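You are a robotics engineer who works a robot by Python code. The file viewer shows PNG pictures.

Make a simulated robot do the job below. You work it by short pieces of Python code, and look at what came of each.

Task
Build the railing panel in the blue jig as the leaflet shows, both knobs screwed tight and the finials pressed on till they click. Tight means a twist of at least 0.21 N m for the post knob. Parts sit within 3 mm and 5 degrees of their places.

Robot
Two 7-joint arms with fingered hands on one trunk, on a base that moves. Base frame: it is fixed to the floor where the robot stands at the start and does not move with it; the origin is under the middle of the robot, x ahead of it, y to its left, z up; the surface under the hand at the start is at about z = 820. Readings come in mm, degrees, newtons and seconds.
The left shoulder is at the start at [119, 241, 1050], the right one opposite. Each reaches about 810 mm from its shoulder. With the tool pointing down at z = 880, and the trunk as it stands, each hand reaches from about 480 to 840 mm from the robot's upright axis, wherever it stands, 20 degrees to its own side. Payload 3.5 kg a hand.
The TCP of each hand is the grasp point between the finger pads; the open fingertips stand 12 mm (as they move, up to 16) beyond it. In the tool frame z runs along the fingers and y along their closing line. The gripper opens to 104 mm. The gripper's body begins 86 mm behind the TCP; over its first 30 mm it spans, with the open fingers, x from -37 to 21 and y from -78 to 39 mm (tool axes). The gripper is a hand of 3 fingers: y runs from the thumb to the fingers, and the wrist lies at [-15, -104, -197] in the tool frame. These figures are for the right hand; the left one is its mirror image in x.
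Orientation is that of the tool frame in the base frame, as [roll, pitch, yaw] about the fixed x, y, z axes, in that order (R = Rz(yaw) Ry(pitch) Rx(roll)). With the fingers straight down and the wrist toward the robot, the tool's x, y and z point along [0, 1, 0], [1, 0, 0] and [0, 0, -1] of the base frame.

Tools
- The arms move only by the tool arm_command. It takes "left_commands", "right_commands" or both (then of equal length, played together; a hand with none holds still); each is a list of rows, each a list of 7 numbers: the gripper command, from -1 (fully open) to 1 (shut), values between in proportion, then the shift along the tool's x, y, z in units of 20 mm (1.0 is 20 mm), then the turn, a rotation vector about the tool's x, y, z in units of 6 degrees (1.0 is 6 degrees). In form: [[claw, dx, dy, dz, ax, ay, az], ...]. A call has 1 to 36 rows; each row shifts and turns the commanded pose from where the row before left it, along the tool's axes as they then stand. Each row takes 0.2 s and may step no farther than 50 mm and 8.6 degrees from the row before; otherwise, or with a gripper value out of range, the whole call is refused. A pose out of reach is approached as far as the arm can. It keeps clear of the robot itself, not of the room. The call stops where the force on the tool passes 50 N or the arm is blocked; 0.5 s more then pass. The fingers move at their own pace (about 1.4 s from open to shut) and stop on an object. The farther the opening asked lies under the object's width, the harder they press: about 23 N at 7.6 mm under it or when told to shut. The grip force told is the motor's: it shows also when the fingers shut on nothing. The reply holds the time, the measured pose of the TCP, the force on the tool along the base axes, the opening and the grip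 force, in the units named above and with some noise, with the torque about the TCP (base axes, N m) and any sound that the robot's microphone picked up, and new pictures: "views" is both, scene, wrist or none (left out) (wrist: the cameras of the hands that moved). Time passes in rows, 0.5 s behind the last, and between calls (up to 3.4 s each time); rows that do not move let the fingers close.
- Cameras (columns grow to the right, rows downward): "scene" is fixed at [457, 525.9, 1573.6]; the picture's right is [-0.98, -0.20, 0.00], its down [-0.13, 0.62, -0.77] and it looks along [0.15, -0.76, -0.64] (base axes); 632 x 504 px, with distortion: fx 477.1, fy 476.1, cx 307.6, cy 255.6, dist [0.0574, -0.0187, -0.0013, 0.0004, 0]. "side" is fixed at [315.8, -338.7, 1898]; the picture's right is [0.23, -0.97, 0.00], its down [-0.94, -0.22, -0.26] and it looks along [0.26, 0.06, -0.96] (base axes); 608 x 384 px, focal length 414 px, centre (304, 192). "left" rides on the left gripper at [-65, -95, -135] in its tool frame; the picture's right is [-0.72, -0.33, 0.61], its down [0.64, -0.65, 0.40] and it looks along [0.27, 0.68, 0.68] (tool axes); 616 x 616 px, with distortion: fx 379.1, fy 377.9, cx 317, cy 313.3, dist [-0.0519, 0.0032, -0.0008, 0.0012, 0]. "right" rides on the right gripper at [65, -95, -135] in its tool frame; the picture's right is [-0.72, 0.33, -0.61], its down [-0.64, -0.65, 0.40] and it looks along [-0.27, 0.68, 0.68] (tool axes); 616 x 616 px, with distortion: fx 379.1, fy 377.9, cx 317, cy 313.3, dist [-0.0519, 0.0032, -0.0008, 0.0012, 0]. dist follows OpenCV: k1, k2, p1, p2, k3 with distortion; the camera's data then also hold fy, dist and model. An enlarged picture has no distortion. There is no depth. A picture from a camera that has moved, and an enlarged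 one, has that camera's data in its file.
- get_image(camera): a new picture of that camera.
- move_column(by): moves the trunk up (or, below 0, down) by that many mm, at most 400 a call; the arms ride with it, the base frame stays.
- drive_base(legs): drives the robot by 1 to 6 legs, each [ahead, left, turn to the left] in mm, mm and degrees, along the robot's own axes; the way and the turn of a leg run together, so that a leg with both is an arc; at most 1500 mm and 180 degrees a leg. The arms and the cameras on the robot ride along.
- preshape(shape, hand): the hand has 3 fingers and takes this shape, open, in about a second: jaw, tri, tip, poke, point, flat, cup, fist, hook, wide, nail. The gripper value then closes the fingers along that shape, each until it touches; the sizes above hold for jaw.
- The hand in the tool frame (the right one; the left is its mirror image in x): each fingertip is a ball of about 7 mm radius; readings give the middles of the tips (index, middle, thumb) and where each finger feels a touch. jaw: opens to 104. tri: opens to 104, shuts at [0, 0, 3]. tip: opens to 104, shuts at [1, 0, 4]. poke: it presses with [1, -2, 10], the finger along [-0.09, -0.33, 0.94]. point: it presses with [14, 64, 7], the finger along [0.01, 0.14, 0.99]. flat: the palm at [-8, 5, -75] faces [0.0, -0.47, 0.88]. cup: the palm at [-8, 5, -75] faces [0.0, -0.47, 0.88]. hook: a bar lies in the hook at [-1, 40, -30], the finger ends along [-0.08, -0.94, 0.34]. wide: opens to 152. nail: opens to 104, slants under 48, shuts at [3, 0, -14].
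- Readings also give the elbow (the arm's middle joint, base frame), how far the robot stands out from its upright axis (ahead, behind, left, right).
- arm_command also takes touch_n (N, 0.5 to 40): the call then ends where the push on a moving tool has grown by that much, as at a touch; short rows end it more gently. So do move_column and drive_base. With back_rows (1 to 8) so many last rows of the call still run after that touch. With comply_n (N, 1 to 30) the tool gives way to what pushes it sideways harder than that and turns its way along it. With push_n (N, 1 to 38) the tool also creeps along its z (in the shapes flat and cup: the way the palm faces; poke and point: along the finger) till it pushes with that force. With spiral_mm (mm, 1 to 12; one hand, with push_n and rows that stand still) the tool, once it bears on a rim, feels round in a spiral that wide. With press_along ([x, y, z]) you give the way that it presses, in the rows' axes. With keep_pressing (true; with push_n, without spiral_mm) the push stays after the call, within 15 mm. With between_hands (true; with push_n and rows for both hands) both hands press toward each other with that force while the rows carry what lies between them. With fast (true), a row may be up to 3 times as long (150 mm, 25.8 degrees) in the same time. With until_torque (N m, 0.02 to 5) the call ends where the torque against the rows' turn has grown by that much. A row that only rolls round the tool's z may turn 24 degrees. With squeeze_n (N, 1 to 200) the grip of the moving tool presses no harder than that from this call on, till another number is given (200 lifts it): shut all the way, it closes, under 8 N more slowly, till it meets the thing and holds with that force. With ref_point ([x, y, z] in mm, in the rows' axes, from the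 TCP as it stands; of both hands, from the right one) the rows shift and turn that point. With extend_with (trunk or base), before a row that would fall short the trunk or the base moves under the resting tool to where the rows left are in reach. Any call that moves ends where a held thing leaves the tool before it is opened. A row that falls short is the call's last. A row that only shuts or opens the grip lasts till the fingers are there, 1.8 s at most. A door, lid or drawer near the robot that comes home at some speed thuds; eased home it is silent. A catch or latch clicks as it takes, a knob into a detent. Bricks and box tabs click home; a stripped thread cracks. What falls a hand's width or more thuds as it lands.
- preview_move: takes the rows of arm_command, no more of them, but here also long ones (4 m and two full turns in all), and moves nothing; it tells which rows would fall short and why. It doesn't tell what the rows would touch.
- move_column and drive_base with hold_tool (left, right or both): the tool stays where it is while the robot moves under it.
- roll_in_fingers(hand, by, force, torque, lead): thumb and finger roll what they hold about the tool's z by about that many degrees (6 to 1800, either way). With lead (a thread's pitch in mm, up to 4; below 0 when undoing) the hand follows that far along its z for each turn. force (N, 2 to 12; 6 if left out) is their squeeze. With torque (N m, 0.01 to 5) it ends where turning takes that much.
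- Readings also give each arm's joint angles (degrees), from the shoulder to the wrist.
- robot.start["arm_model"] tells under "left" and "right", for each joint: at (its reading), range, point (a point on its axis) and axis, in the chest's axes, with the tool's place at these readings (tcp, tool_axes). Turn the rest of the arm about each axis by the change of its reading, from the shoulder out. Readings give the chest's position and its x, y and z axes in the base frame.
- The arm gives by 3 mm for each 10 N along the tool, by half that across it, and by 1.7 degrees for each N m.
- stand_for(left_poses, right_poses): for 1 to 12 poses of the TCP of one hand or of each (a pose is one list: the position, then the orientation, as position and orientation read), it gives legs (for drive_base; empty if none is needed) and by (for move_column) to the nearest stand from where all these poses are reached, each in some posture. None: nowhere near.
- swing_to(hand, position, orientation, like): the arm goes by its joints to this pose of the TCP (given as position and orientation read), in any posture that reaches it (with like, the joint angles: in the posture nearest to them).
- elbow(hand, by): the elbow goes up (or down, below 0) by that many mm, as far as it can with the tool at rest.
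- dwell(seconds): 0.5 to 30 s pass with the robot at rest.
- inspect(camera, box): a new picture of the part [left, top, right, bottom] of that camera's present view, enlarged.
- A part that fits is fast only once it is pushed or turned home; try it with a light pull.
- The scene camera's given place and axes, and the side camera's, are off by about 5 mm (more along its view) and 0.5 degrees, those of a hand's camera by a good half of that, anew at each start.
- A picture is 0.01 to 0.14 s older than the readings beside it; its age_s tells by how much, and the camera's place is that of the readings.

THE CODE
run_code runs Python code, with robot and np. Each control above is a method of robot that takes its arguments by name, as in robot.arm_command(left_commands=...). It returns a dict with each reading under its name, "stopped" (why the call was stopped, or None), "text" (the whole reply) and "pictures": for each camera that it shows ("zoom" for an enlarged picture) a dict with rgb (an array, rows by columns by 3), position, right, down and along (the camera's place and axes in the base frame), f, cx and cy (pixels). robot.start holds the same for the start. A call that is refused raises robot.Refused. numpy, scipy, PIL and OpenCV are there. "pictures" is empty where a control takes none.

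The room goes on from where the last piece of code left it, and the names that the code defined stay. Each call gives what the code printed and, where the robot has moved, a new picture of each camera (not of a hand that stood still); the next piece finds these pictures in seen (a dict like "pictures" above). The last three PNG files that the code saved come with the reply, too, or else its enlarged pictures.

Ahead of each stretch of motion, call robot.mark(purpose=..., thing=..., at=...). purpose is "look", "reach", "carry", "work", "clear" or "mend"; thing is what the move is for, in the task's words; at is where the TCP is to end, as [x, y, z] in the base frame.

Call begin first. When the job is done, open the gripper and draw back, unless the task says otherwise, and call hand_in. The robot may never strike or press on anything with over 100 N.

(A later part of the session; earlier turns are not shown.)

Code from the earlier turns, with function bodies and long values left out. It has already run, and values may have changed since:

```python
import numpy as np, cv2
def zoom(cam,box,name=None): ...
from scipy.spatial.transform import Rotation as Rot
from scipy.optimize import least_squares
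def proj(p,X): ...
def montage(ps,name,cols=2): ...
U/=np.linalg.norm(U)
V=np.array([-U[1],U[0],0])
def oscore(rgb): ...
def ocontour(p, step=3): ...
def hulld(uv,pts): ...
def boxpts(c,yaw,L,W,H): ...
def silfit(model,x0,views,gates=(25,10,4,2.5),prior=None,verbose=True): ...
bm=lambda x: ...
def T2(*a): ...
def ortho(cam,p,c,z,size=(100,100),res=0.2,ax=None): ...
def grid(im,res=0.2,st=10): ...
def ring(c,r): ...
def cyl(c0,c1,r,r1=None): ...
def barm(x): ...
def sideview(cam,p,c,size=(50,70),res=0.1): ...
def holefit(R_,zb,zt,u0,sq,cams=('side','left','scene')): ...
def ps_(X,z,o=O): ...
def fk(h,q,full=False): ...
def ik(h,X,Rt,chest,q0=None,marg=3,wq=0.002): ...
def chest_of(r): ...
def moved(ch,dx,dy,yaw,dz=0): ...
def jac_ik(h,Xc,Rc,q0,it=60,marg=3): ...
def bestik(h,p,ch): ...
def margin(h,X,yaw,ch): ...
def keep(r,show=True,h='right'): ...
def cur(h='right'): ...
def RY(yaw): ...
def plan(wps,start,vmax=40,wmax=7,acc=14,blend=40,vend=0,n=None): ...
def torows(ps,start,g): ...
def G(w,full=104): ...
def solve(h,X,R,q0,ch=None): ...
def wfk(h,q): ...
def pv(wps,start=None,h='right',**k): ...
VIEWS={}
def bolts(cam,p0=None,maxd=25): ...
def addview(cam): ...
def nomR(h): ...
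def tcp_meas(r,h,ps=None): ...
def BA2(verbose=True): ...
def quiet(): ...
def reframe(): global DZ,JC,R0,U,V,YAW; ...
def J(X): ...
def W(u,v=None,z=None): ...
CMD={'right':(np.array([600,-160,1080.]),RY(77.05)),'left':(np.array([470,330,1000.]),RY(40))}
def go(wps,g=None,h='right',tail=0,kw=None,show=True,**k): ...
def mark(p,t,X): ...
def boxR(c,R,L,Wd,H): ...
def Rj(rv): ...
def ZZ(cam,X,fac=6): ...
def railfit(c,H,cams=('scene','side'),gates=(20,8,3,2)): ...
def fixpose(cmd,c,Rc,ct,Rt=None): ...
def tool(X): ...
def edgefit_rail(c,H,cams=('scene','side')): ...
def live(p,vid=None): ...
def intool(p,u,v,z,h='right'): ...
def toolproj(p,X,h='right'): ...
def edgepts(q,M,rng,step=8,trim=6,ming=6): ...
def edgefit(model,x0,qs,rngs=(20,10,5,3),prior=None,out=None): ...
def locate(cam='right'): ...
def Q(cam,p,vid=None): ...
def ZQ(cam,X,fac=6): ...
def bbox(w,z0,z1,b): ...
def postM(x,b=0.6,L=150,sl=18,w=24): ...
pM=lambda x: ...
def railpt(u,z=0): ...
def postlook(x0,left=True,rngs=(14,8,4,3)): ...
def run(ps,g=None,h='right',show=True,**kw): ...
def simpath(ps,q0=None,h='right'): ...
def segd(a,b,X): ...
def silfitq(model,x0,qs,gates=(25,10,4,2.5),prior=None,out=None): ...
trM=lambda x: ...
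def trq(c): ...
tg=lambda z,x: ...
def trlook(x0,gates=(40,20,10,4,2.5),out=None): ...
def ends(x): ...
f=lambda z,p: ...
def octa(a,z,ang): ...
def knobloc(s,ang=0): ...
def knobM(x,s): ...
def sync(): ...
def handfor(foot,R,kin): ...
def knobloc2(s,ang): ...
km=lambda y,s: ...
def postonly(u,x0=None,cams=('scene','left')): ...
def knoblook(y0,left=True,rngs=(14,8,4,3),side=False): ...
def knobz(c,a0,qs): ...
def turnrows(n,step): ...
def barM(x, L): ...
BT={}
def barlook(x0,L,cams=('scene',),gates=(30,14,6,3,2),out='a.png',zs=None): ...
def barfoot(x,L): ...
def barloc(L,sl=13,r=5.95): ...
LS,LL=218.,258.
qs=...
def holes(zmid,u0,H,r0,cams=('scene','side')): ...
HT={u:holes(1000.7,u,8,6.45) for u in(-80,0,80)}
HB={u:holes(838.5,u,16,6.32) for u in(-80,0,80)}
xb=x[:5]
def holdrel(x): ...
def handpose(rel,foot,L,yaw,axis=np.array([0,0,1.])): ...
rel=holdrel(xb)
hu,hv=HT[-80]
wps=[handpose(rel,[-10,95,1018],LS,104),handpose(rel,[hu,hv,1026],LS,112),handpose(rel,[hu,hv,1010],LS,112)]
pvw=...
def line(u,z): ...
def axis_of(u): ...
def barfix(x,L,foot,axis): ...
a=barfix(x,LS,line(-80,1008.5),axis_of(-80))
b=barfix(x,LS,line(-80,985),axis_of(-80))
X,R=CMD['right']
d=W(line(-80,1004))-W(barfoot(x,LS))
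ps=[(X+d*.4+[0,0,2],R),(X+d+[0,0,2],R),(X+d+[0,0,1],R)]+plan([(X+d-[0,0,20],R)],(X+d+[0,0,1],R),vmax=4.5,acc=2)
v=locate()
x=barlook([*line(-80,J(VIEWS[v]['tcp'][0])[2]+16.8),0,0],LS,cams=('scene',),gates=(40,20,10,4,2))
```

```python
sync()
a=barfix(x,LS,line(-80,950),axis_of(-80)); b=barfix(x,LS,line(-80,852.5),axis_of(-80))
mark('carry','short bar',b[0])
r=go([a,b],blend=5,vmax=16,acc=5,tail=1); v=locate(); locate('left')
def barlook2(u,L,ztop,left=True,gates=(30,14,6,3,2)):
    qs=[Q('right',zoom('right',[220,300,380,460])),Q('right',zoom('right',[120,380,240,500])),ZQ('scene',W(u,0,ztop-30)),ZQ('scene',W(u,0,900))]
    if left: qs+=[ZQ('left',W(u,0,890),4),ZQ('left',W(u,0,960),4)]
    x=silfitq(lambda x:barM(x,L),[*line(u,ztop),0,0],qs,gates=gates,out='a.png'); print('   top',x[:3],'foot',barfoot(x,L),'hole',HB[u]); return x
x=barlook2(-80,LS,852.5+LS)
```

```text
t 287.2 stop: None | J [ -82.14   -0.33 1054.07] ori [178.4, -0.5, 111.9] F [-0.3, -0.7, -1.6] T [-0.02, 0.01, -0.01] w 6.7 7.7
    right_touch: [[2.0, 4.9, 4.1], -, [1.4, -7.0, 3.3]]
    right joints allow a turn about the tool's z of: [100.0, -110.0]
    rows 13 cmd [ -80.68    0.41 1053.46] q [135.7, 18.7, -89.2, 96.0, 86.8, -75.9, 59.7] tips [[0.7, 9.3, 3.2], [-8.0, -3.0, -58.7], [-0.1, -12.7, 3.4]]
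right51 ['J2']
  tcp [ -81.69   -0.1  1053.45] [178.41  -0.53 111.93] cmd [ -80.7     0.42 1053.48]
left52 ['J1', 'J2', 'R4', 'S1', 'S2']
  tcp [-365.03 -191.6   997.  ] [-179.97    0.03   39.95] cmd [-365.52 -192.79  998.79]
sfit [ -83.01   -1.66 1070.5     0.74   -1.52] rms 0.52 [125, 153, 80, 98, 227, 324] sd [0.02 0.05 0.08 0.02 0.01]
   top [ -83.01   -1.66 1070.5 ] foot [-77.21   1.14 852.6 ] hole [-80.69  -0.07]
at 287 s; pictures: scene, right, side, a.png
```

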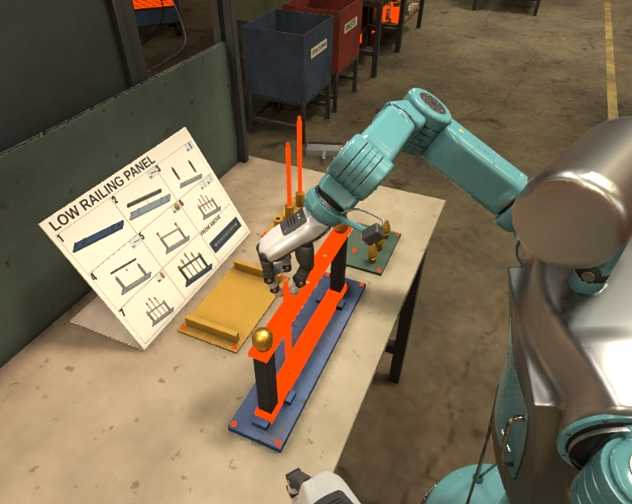

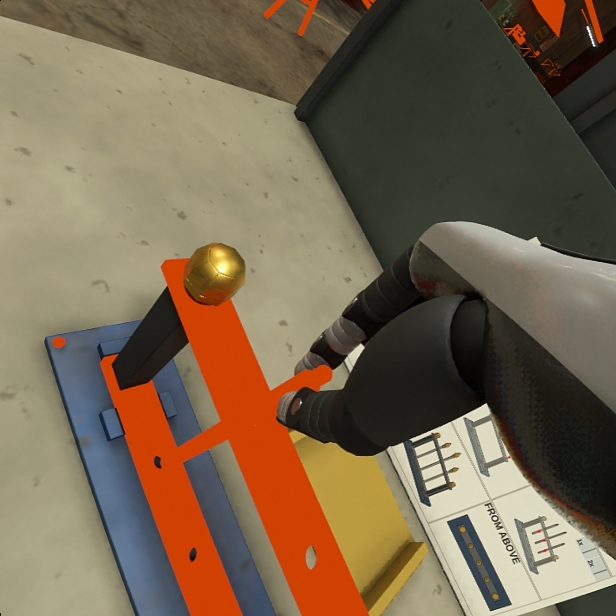

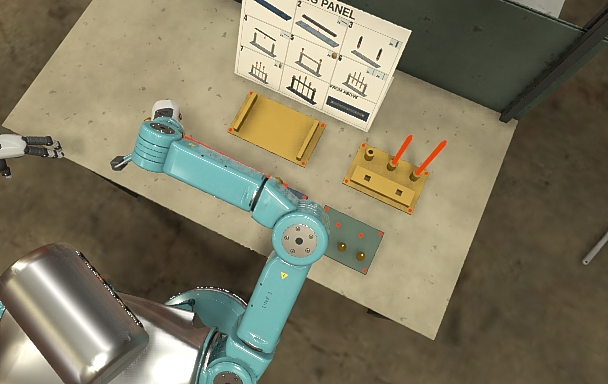

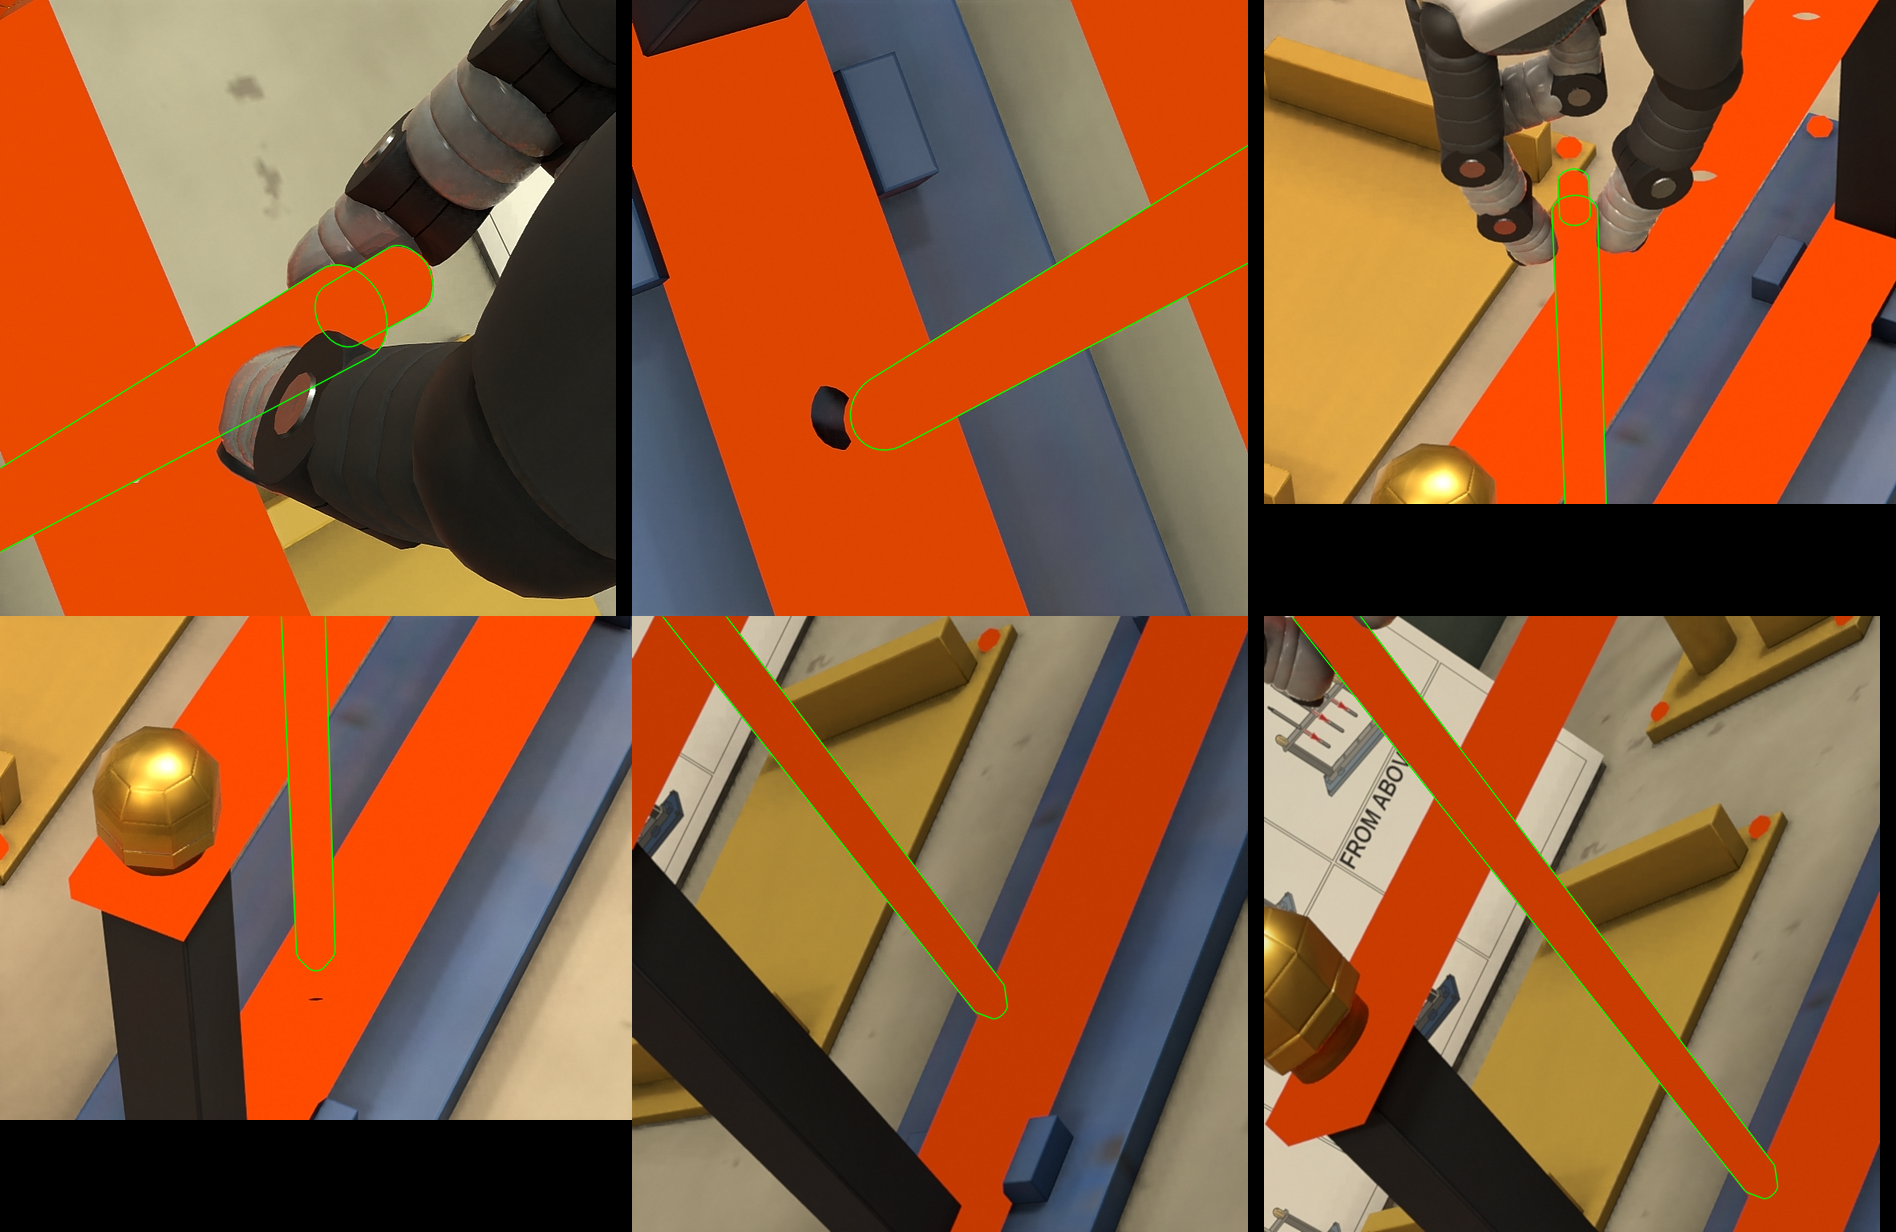

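```python
def aim(x,L,u,dz,frac=0.5):
    """put the pinch on the holes' line, and turn the hand by a part of the bar's lean"""
    X,R=CMD['right']; a=Rj([x[3],x[4],0])[:,2]; top=W(x[:3])
    zp=J(X)[2]-3.5; pin=top-a*(x[2]-zp)/a[2]
    D=Rot.from_rotvec(frac*np.cross(a,axis_of(u))).as_matrix()
    return W(line(u,zp+dz))+D@(X-pin),D@R
sync()
t=aim(x,LS,-80,-3)
mark('carry','short bar',t[0])
r=go([t],n=2,tail=1); v=locate()
x=barlook2(-80,LS,849.5+LS)
```

```text
t 288.1 stop: None | J [ -82.16    1.94 1050.59] ori [178.3, -1.0, 112.0] F [-0.1, 0.0, -2.3] T [0.01, 0.01, -0.02] w 6.7 7.9
    right_touch: [[1.6, 5.0, 3.8], -, [0.4, -7.2, 2.4]]
    right joints allow a turn about the tool's z of: [100.0, -110.0]
    rows 3 cmd [ -80.66    0.46 1050.43] q [135.2, 19.3, -89.2, 96.5, 86.5, -75.4, 60.0] tips [[0.7, 9.3, 3.2], [-8.0, -3.0, -58.7], [-0.1, -12.7, 3.4]]
right53 ['J2']
  tcp [ -81.1     0.94 1050.35] [178.31  -1.02 112.  ] cmd [ -80.66    0.45 1050.44]
sfit [ -82.01   -0.88 1068.02   -0.24   -0.32] rms 0.65 [130, 155, 80, 98, 229, 323] sd [0.02 0.05 0.07 0.02 0.01]
   top [ -82.01   -0.88 1068.02] foot [-80.81  -1.79 850.02] hole [-80.69  -0.07]
at 288 s; pictures: scene, side, a.png
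```

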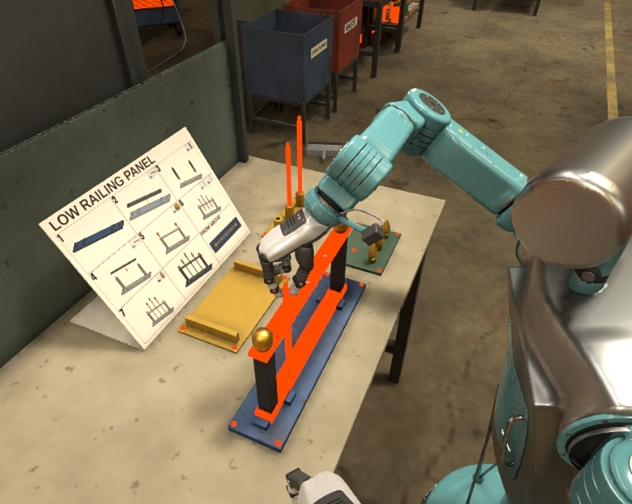

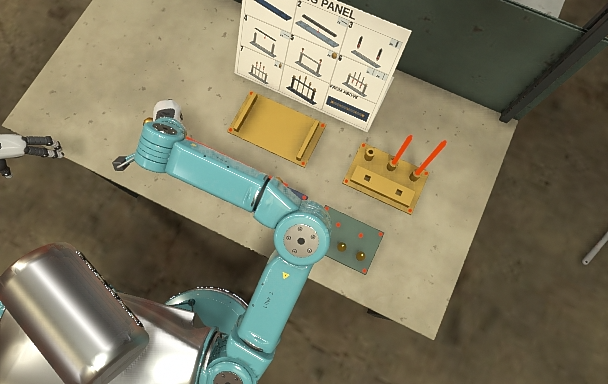

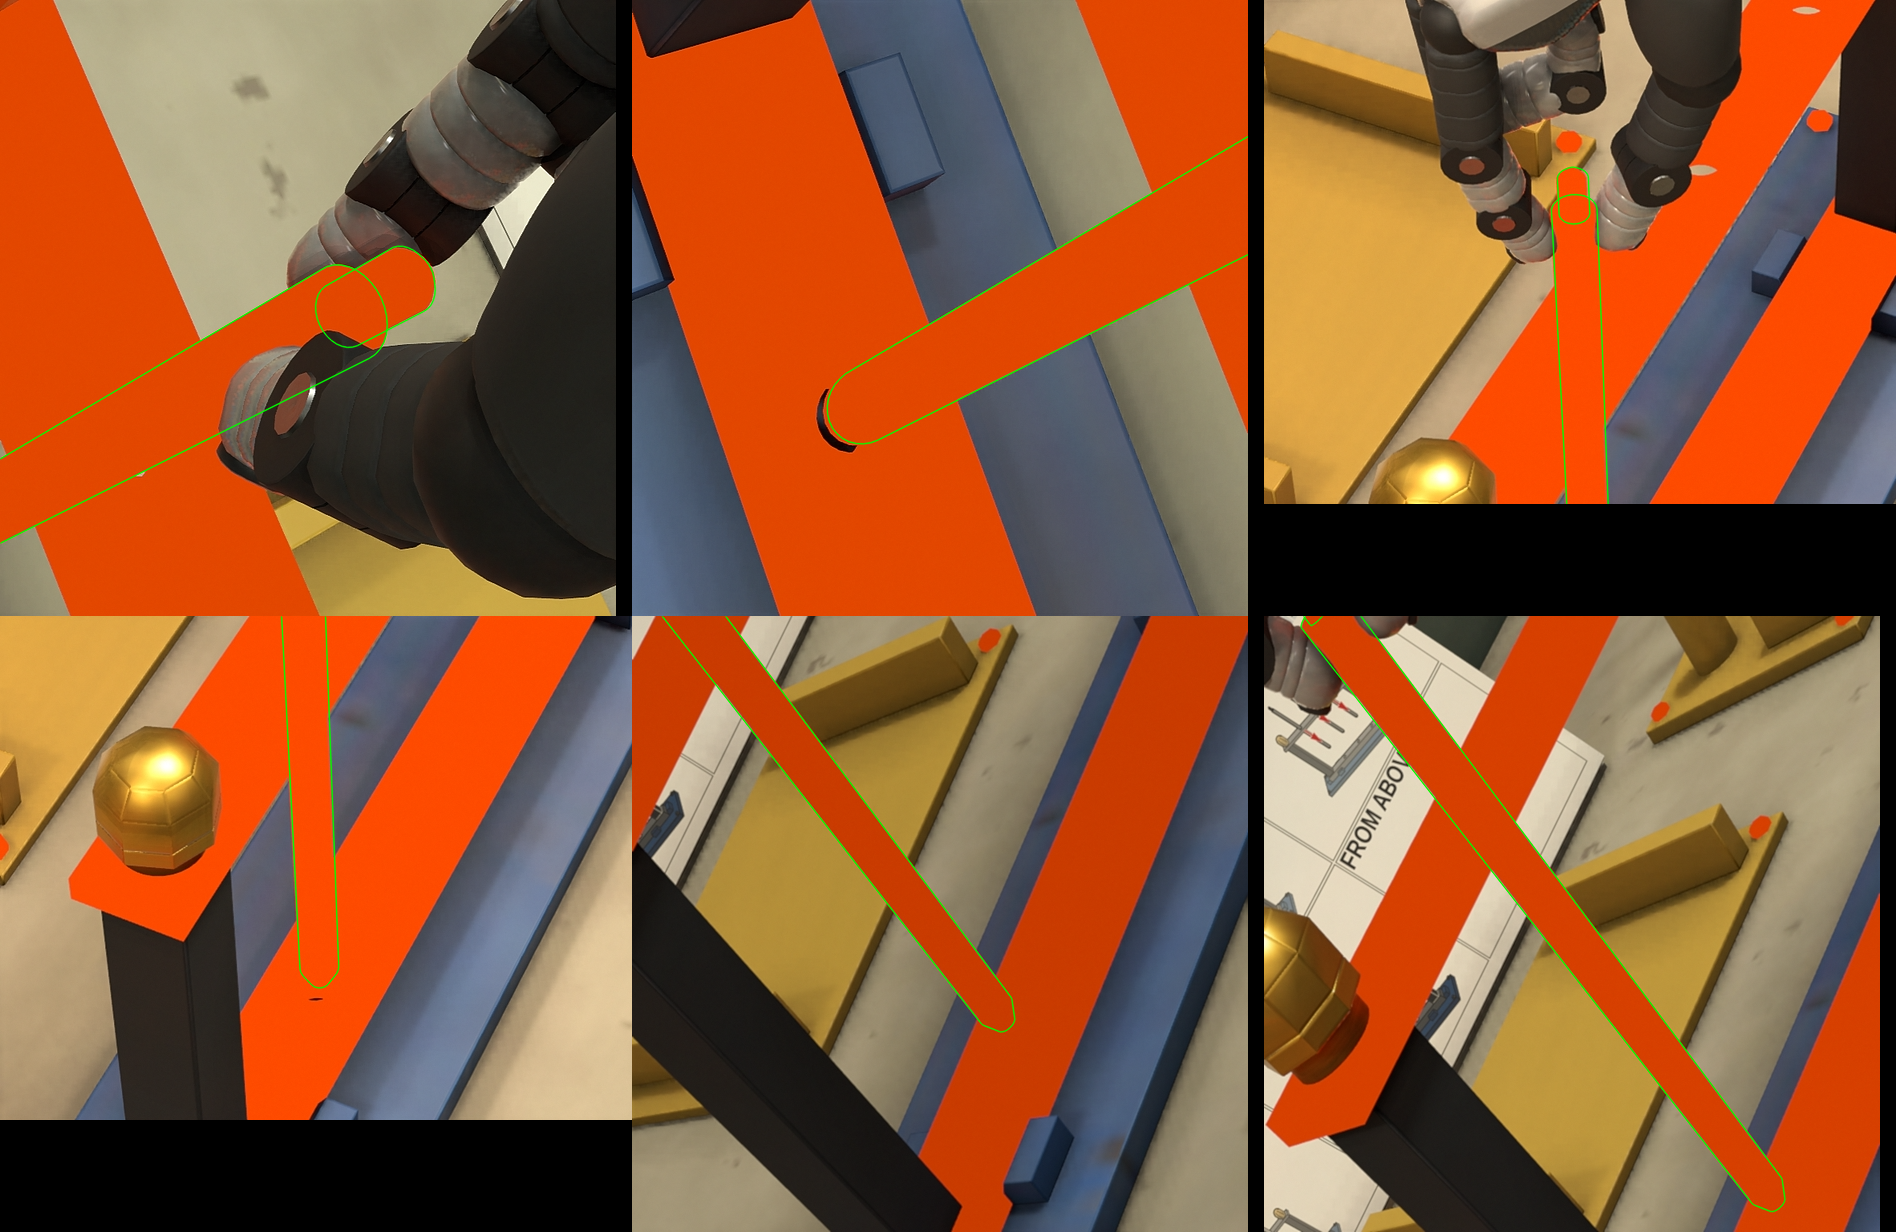

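```python
X,R=CMD['right']
t=X-0.3*V-[0,0,21.5]
mark('carry','short bar',t)
r=go([(X-0.3*V-[0,0,1.5],R),(t,R)],blend=0.5,vmax=4,acc=3,kw=dict(touch_n=3.5)); v=locate()
x=barlook2(-80,LS,J(VIEWS[v]['tcp'][0])[2]+17.3)
```

```text
t 289.8 stop: None | J [ -82.      0.75 1030.79] ori [178.3, -1.0, 111.9] F [-0.3, -0.3, 1.1] T [0.05, 0.03, 0.0] w 6.7 8.2
    right_touch: [[2.4, 5.2, 3.6], -, [1.1, -7.0, 2.4]]
    right joints allow a turn about the tool's z of: [110.0, -120.0]
    rows 7 cmd [ -80.66    0.15 1028.94] q [133.4, 19.9, -90.2, 99.0, 84.0, -74.1, 62.1] tips [[0.7, 9.3, 3.2], [-8.0, -3.0, -58.7], [-0.1, -12.7, 3.4]]
right54 ['J2']
  tcp [ -80.93    0.99 1029.95] [178.27  -1.02 111.94] cmd [ -80.67    0.16 1028.95]
sfit [ -81.86   -1.14 1048.01    0.06   -0.28] rms 0.72 [140, 171, 97, 99, 232, 315] sd [0.02 0.05 0.07 0.03 0.01]
   top [ -81.86   -1.14 1048.01] foot [-80.79  -0.91 830.01] hole [-80.69  -0.07]
at 290 s; pictures: scene, right, side, a.png
```

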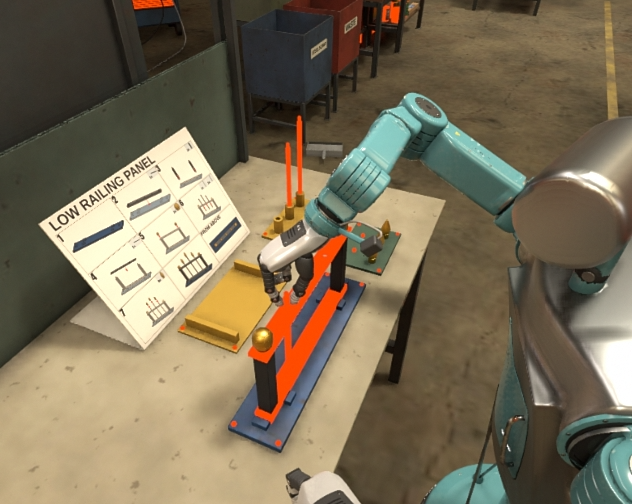

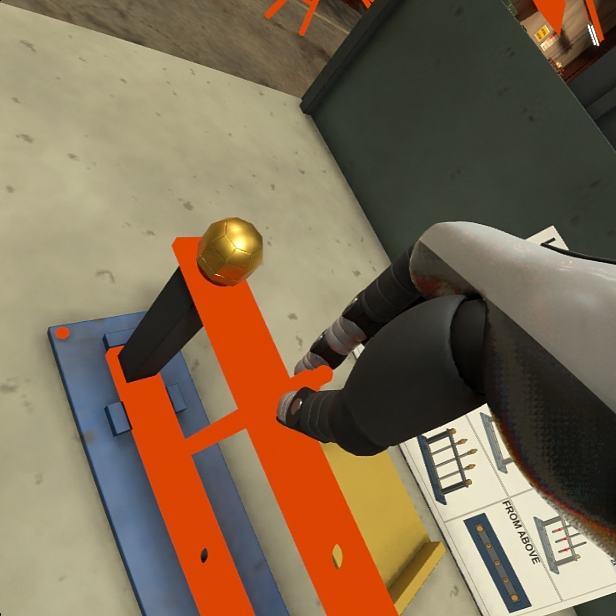

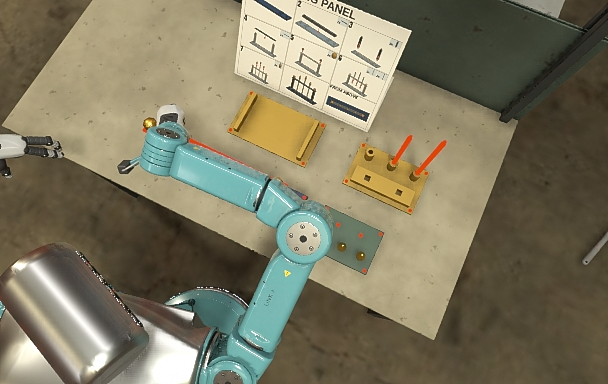

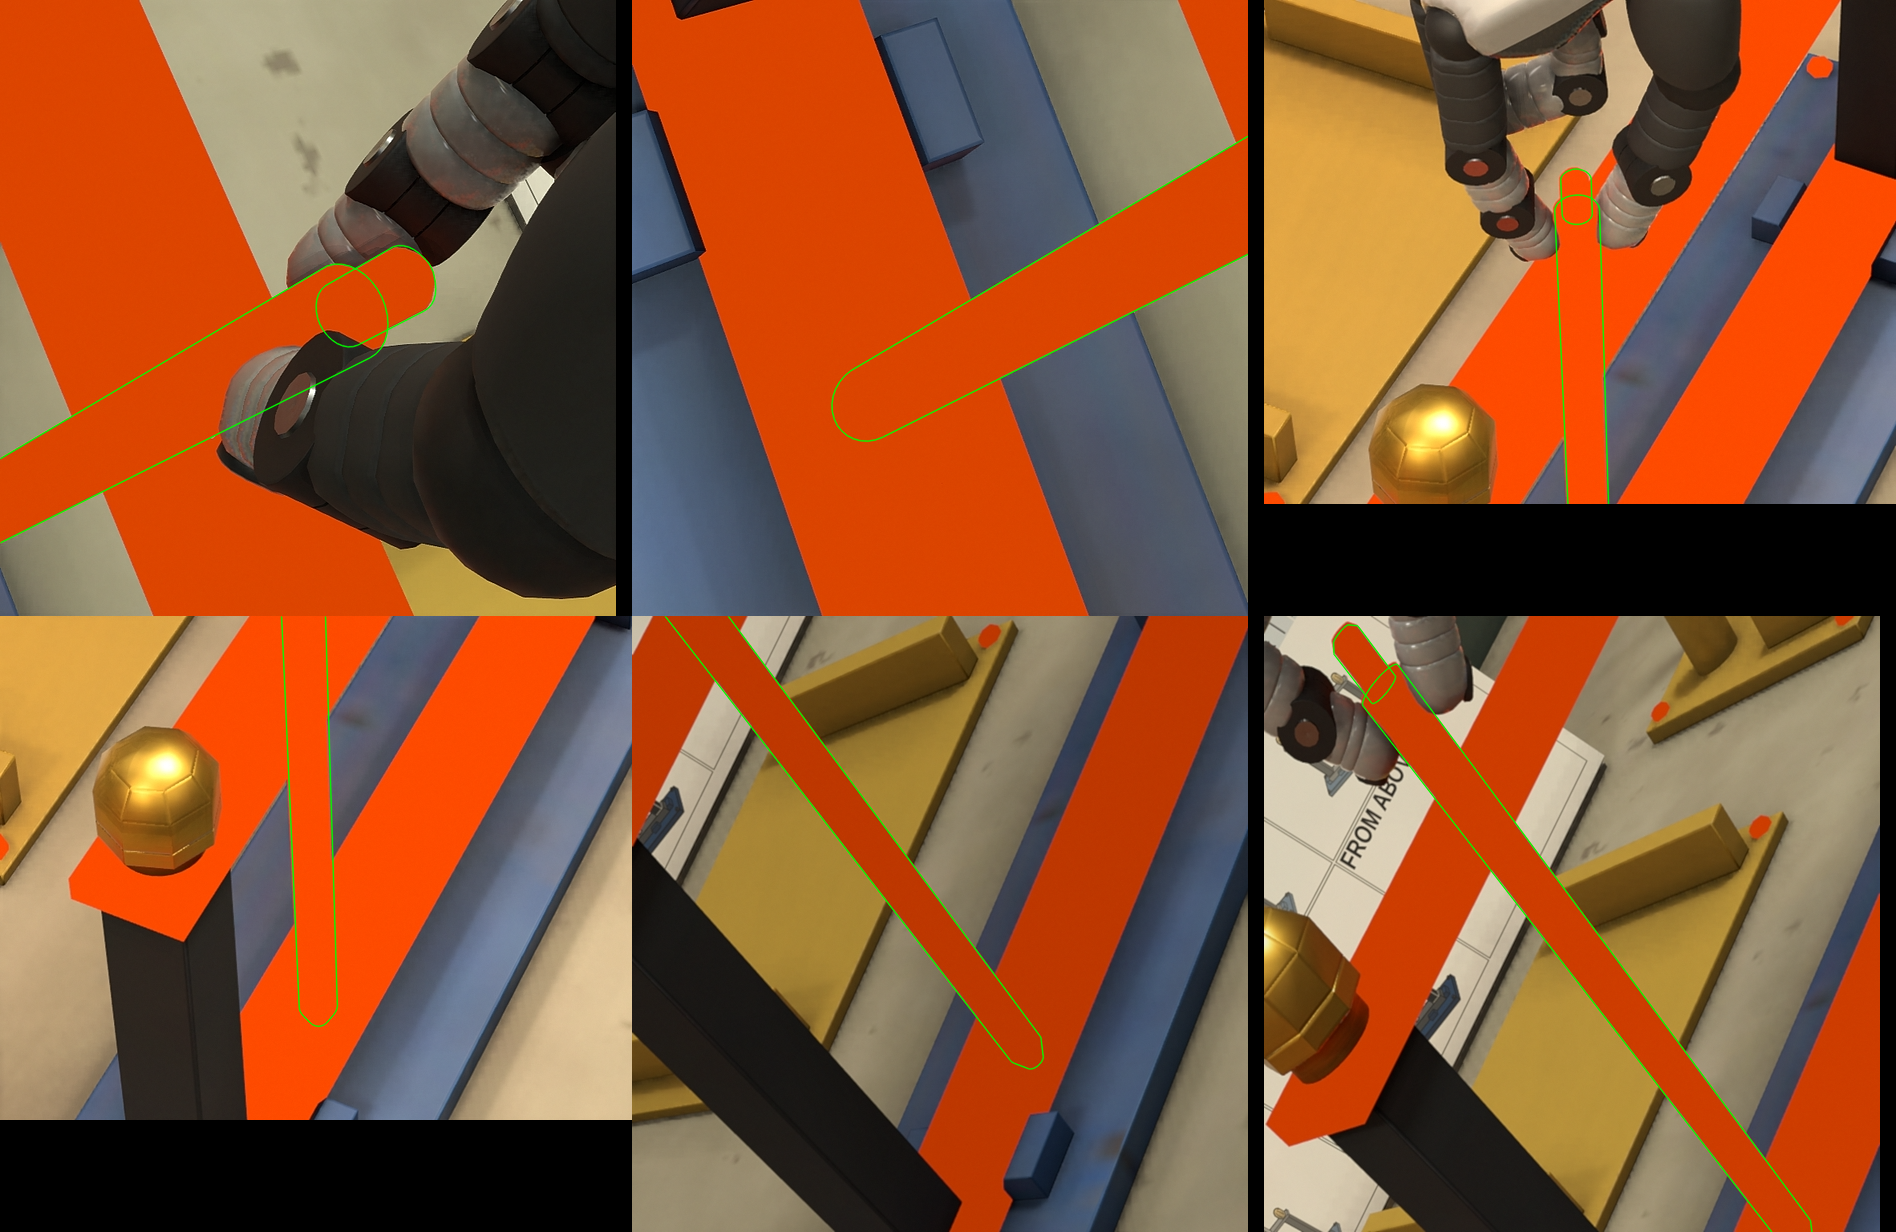

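```python
sync(); X,R=CMD['right']; c=J(X); b=BT['b3']; RB=RY(58)
wps=[(W(c[0],c[1],1085),R),(W(330,150,1112),RY(70)),(W(b[0]-1,b[1]+1,1110),RB),(W(b[0]-1,b[1]+1,1067),RB)]
ps=plan(wps,CMD['right'],blend=[18,50,12],vmax=42,acc=9)
ext=plan([(W(b[0]-1,b[1]+1,1118),RB)],ps[-1],vmax=12)
for (q,e),p in list(zip(simpath(ps+ext),ps+ext))[::3]: print(J(p[0]).round(),q.round(),round(e))
pvw=robot.preview_move(right_commands=torows(ps+ext,CMD['right'],0))['text'].split('\n')[0]; print(pvw,len(ps))
def barpre(b):
    v=locate()
    qs=[ZQ('scene',W(b[0],b[1],b[2]-15)),Q('right',zoom('right',[220,300,380,460])),Q('right',zoom('right',[130,370,250,490]))]
    return silfitq(lambda x:barM(x,b[2]-872),b,qs,gates=(8,4,2),out='a.png')
if 'every row' in pvw:
    mark('clear','short bar',W(c[0],c[1],1075))
    r=go([],g=G(36),tail=1,show=False)
    mark('reach','long bar',ps[-1][0])
    r=run(ps,g=G(34)); x=barpre(b)
```

```text
[ -81.    1. 1035.] [134.  20. -90.  99.  85. -74.  62.] 0
[ -61.    8. 1086.] [138.  21. -87.  94.  90. -79.  57.] 0
[  51.   49. 1094.] [140.  37. -89.  99.  90. -84.  56.] 0
[ 164.   90. 1101.] [142.  49. -91.  97.  88. -89.  51.] 0
[ 278.  131. 1109.] [143.  56. -94.  87.  83. -91.  43.] 0
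[ 386.  186. 1111.] [142.  55. -96.  64.  78. -89.  31.] 0
[ 445.  223. 1086.] [137.  51. -98.  46.  77. -82.  24.] 0
[ 445.  223. 1075.] [136.  53. -98.  49.  76. -81.  25.] 0
[ 445.  223. 1110.] [139.  47. -97.  38.  77. -84.  19.] 0
every row is in reach 21
t 295.7 stop: None | J [ 444.16  223.83 1065.11] ori [179.9, 0.1, 58.0] F [-0.4, 0.4, 0.3] T [0.02, -0.03, -0.06] w 34.0 0.0
    right joints allow a turn about the tool's z of: [50.0, -40.0]
    rows 21 cmd [ 444.88  223.06 1067.  ] q [134.7, 53.6, -96.0, 50.9, 75.1, -81.1, 26.4] tips [[-0.2, 24.8, 4.1], [-7.8, -3.7, -47.3], [0.3, -25.4, 2.5]]
right55 ['S4']
  tcp [ 445.14  222.87 1065.1 ] [179.94   0.09  58.  ] cmd [ 444.87  223.04 1067.  ]
sfit [ 447.62  222.48 1082.9    -0.34    0.58] rms 0.57 [188, 320, 265] sd [0.22 0.16 0.26 0.08 0.11]
at 296 s; pictures: scene, right, side, a.png
```

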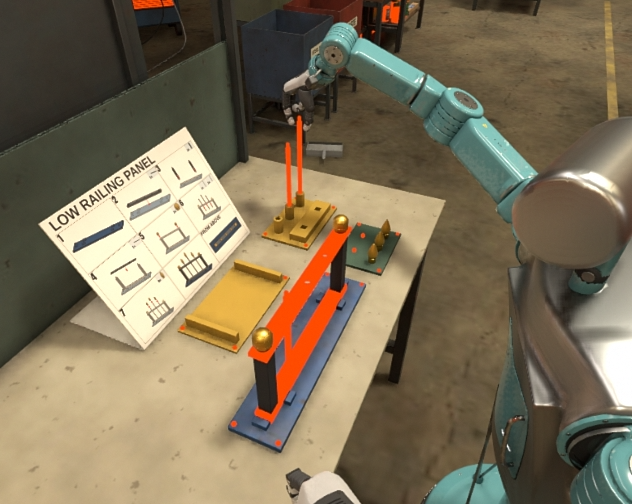

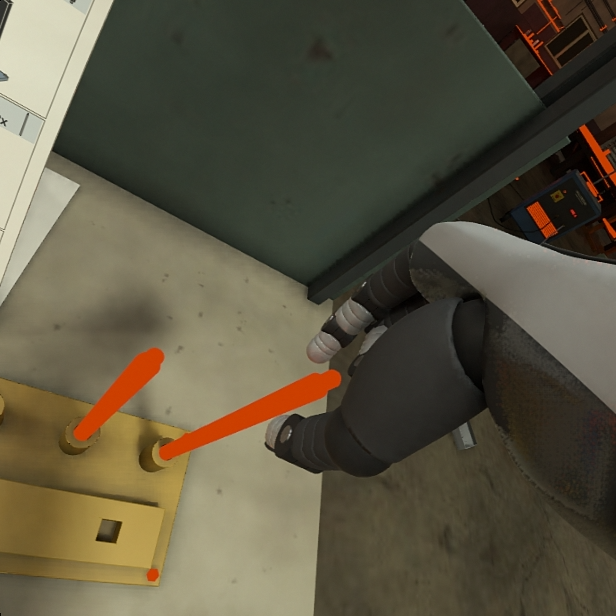

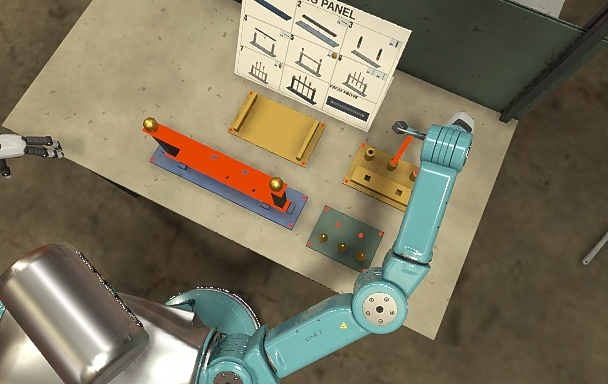

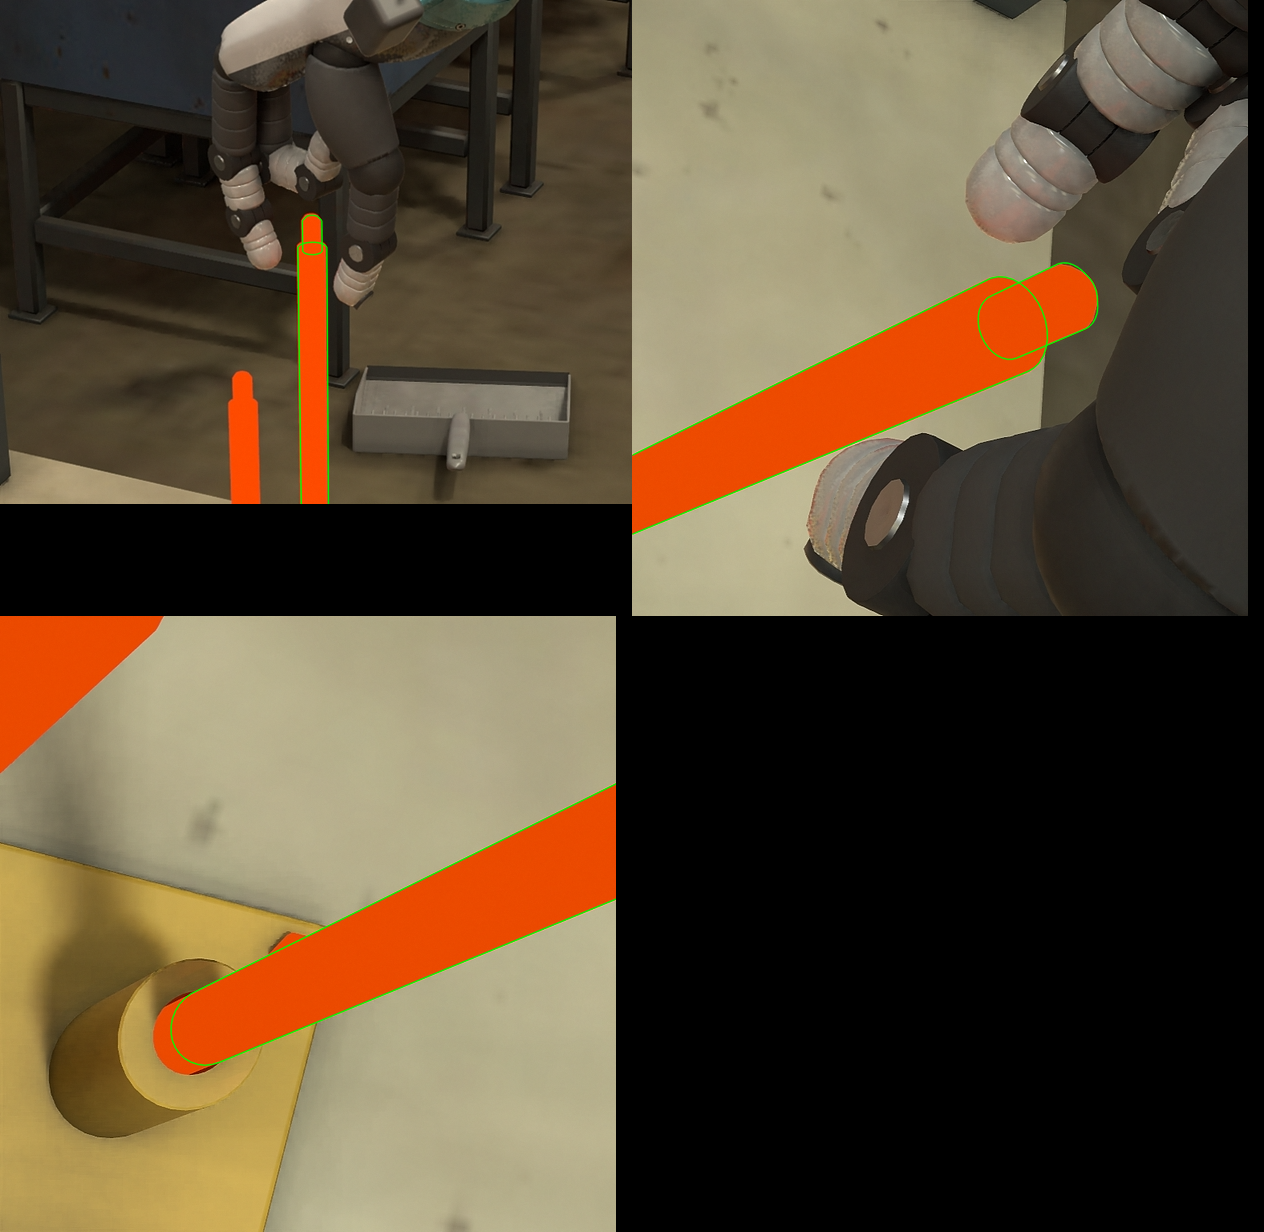

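```python
def relocate(model,boxes,gates=(10,5,2.5)):
    """shift of the hand that fits the hand camera to known orange things"""
    vid=[v for v in VIEWS if v.startswith('right')][-1]
    qs=[Q('right',zoom('right',b_)) for b_ in boxes]
    d=silfitq(lambda d:[m-(d[0]*U+d[1]*V+np.array([0,0,d[2]])) for m in model],[0,0,0],qs,gates=gates,prior=lambda d:d/1.5)
    X,R=VIEWS[vid]['tcp']; X=X+d[0]*U+d[1]*V+[0,0,d[2]]; print('   tcp now',J(X)); CMD['right']=(X,R)
relocate(barM([*BT['b3'][:3],0,0],222)+barM([*BT['b2'][:3],0,0],182),[[220,300,380,460],[130,370,250,490],[60,330,190,460]])
kin=np.array([1.2,-1.4,0]); t=W(b[0],b[1],1066.5)-RB@kin
mark('reach','long bar',t)
r=run([(t,RB)]*3,g=[G(34),G(30),1],squeeze_n=8)
```

```text
sfit [-0.68  0.24  0.65] rms 0.66 [320, 321, 362] sd [0.01 0.02 0.06]
   tcp now [ 444.46  223.1  1065.75]
t 298.2 stop: None | J [ 446.6   223.87 1065.21] ori [179.9, 0.1, 58.0] F [-1.0, -0.3, 0.2] T [0.01, 0.01, 0.0] w 10.0 7.8
    left_mean force: [0.08, -0.2, -0.06]
    right_mean force: [-0.02, -0.02, 0.17]
    right_touch: [[1.8, 7.6, 3.9], -, [1.8, -5.4, 2.4]]
    right joints allow a turn about the tool's z of: [50.0, -30.0]
    rows 3 cmd [ 447.47  222.99 1066.5 ] q [134.7, 53.6, -95.9, 50.3, 75.1, -81.0, 25.9] tips [[1.0, 11.2, 3.5], [-7.4, -3.3, -52.6], [-0.8, -11.2, 3.1]]
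at 298 s; pictures: scene, right, side, 1024_zoom.png, 1025_zoom.png, 1026_zoom.png
```

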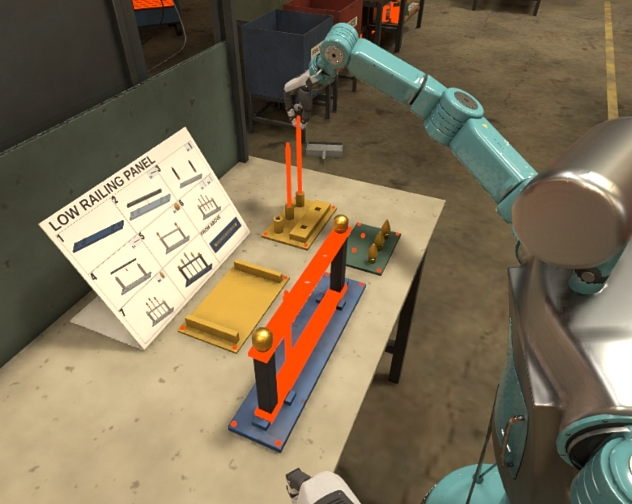

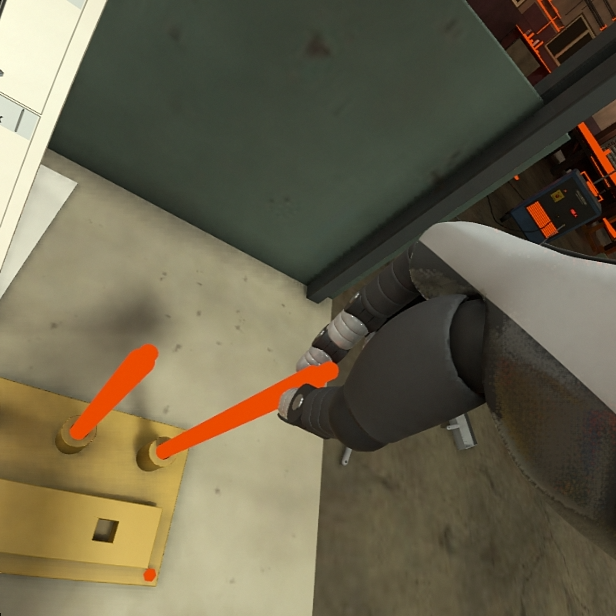

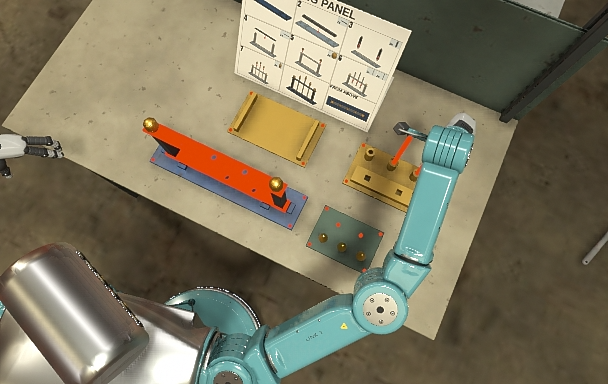

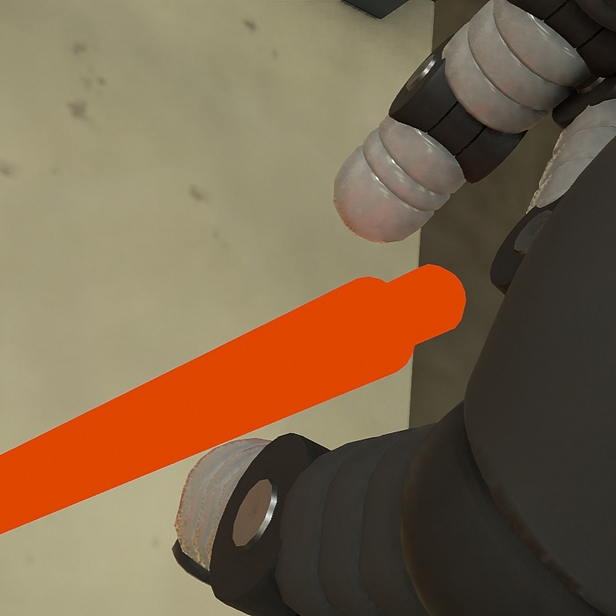

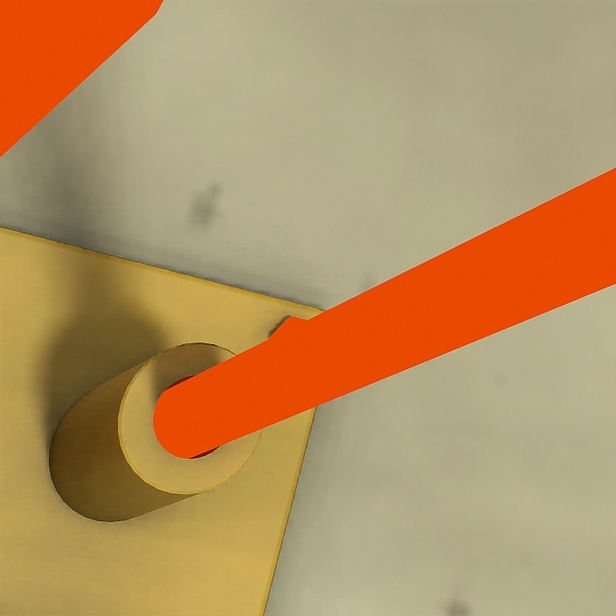

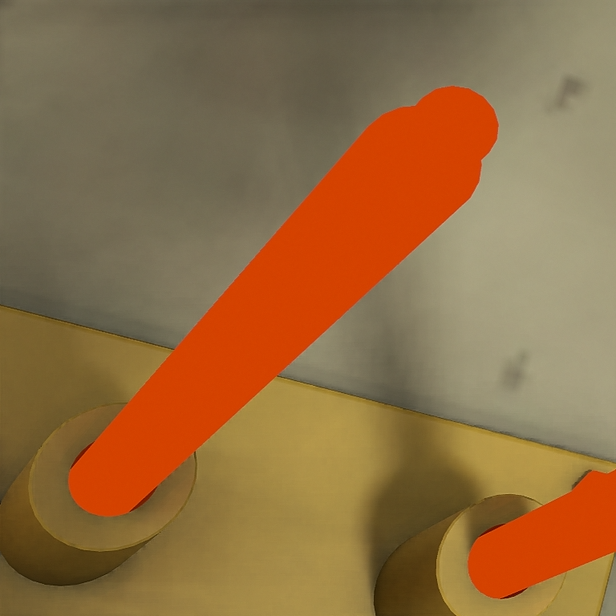

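```python
X,R=CMD['right']
mark('carry','long bar',W(0,0,1070))
r=run(plan([(X+[0,0,52],R)],(X,R),vmax=12,acc=4,vend=8),g=1)
v=locate(); relocate(barM([*BT['b2'][:3],0,0],182),[[60,360,190,490]])
VIEWS[v]['tcp']=CMD['right']
x=barlook([446,222,1136,0,0],LL,cams=('scene',))
```

```text
t 299.8 stop: None | J [ 446.86  224.95 1117.51] ori [-179.9, -0.2, 58.1] F [0.3, 0.1, -1.9] T [-0.01, 0.02, 0.03] w 10.1 8.0
    right_touch: [[0.5, 7.6, 3.0], -, [0.7, -5.0, 3.1]]
    right joints allow a turn about the tool's z of: [30.0, -20.0]
    rows 6 cmd [ 447.47  222.99 1118.5 ] q [138.4, 44.2, -93.5, 33.0, 74.8, -84.5, 16.5] tips [[1.0, 11.2, 3.5], [-7.9, -2.2, -58.9], [-0.8, -11.2, 3.1]]
right56 ['S4']
  tcp [ 447.4   223.65 1117.56] [-179.9    -0.18   58.18] cmd [ 447.45  222.98 1118.51]
sfit [ 0.25  0.21 -1.49] rms 0.46 [221] sd [0.05 0.14 0.39]
   tcp now [ 447.64  223.86 1116.08]
sfit [ 446.5   225.2  1136.19   -0.76    0.52] rms 0.31 [253, 331, 194, 214] sd [0.09 0.07 0.11 0.02 0.02]
   top [ 446.5   225.2  1136.19] foot [444.17 221.8  878.22]
at 300 s; pictures: scene, right, side, a.png
```

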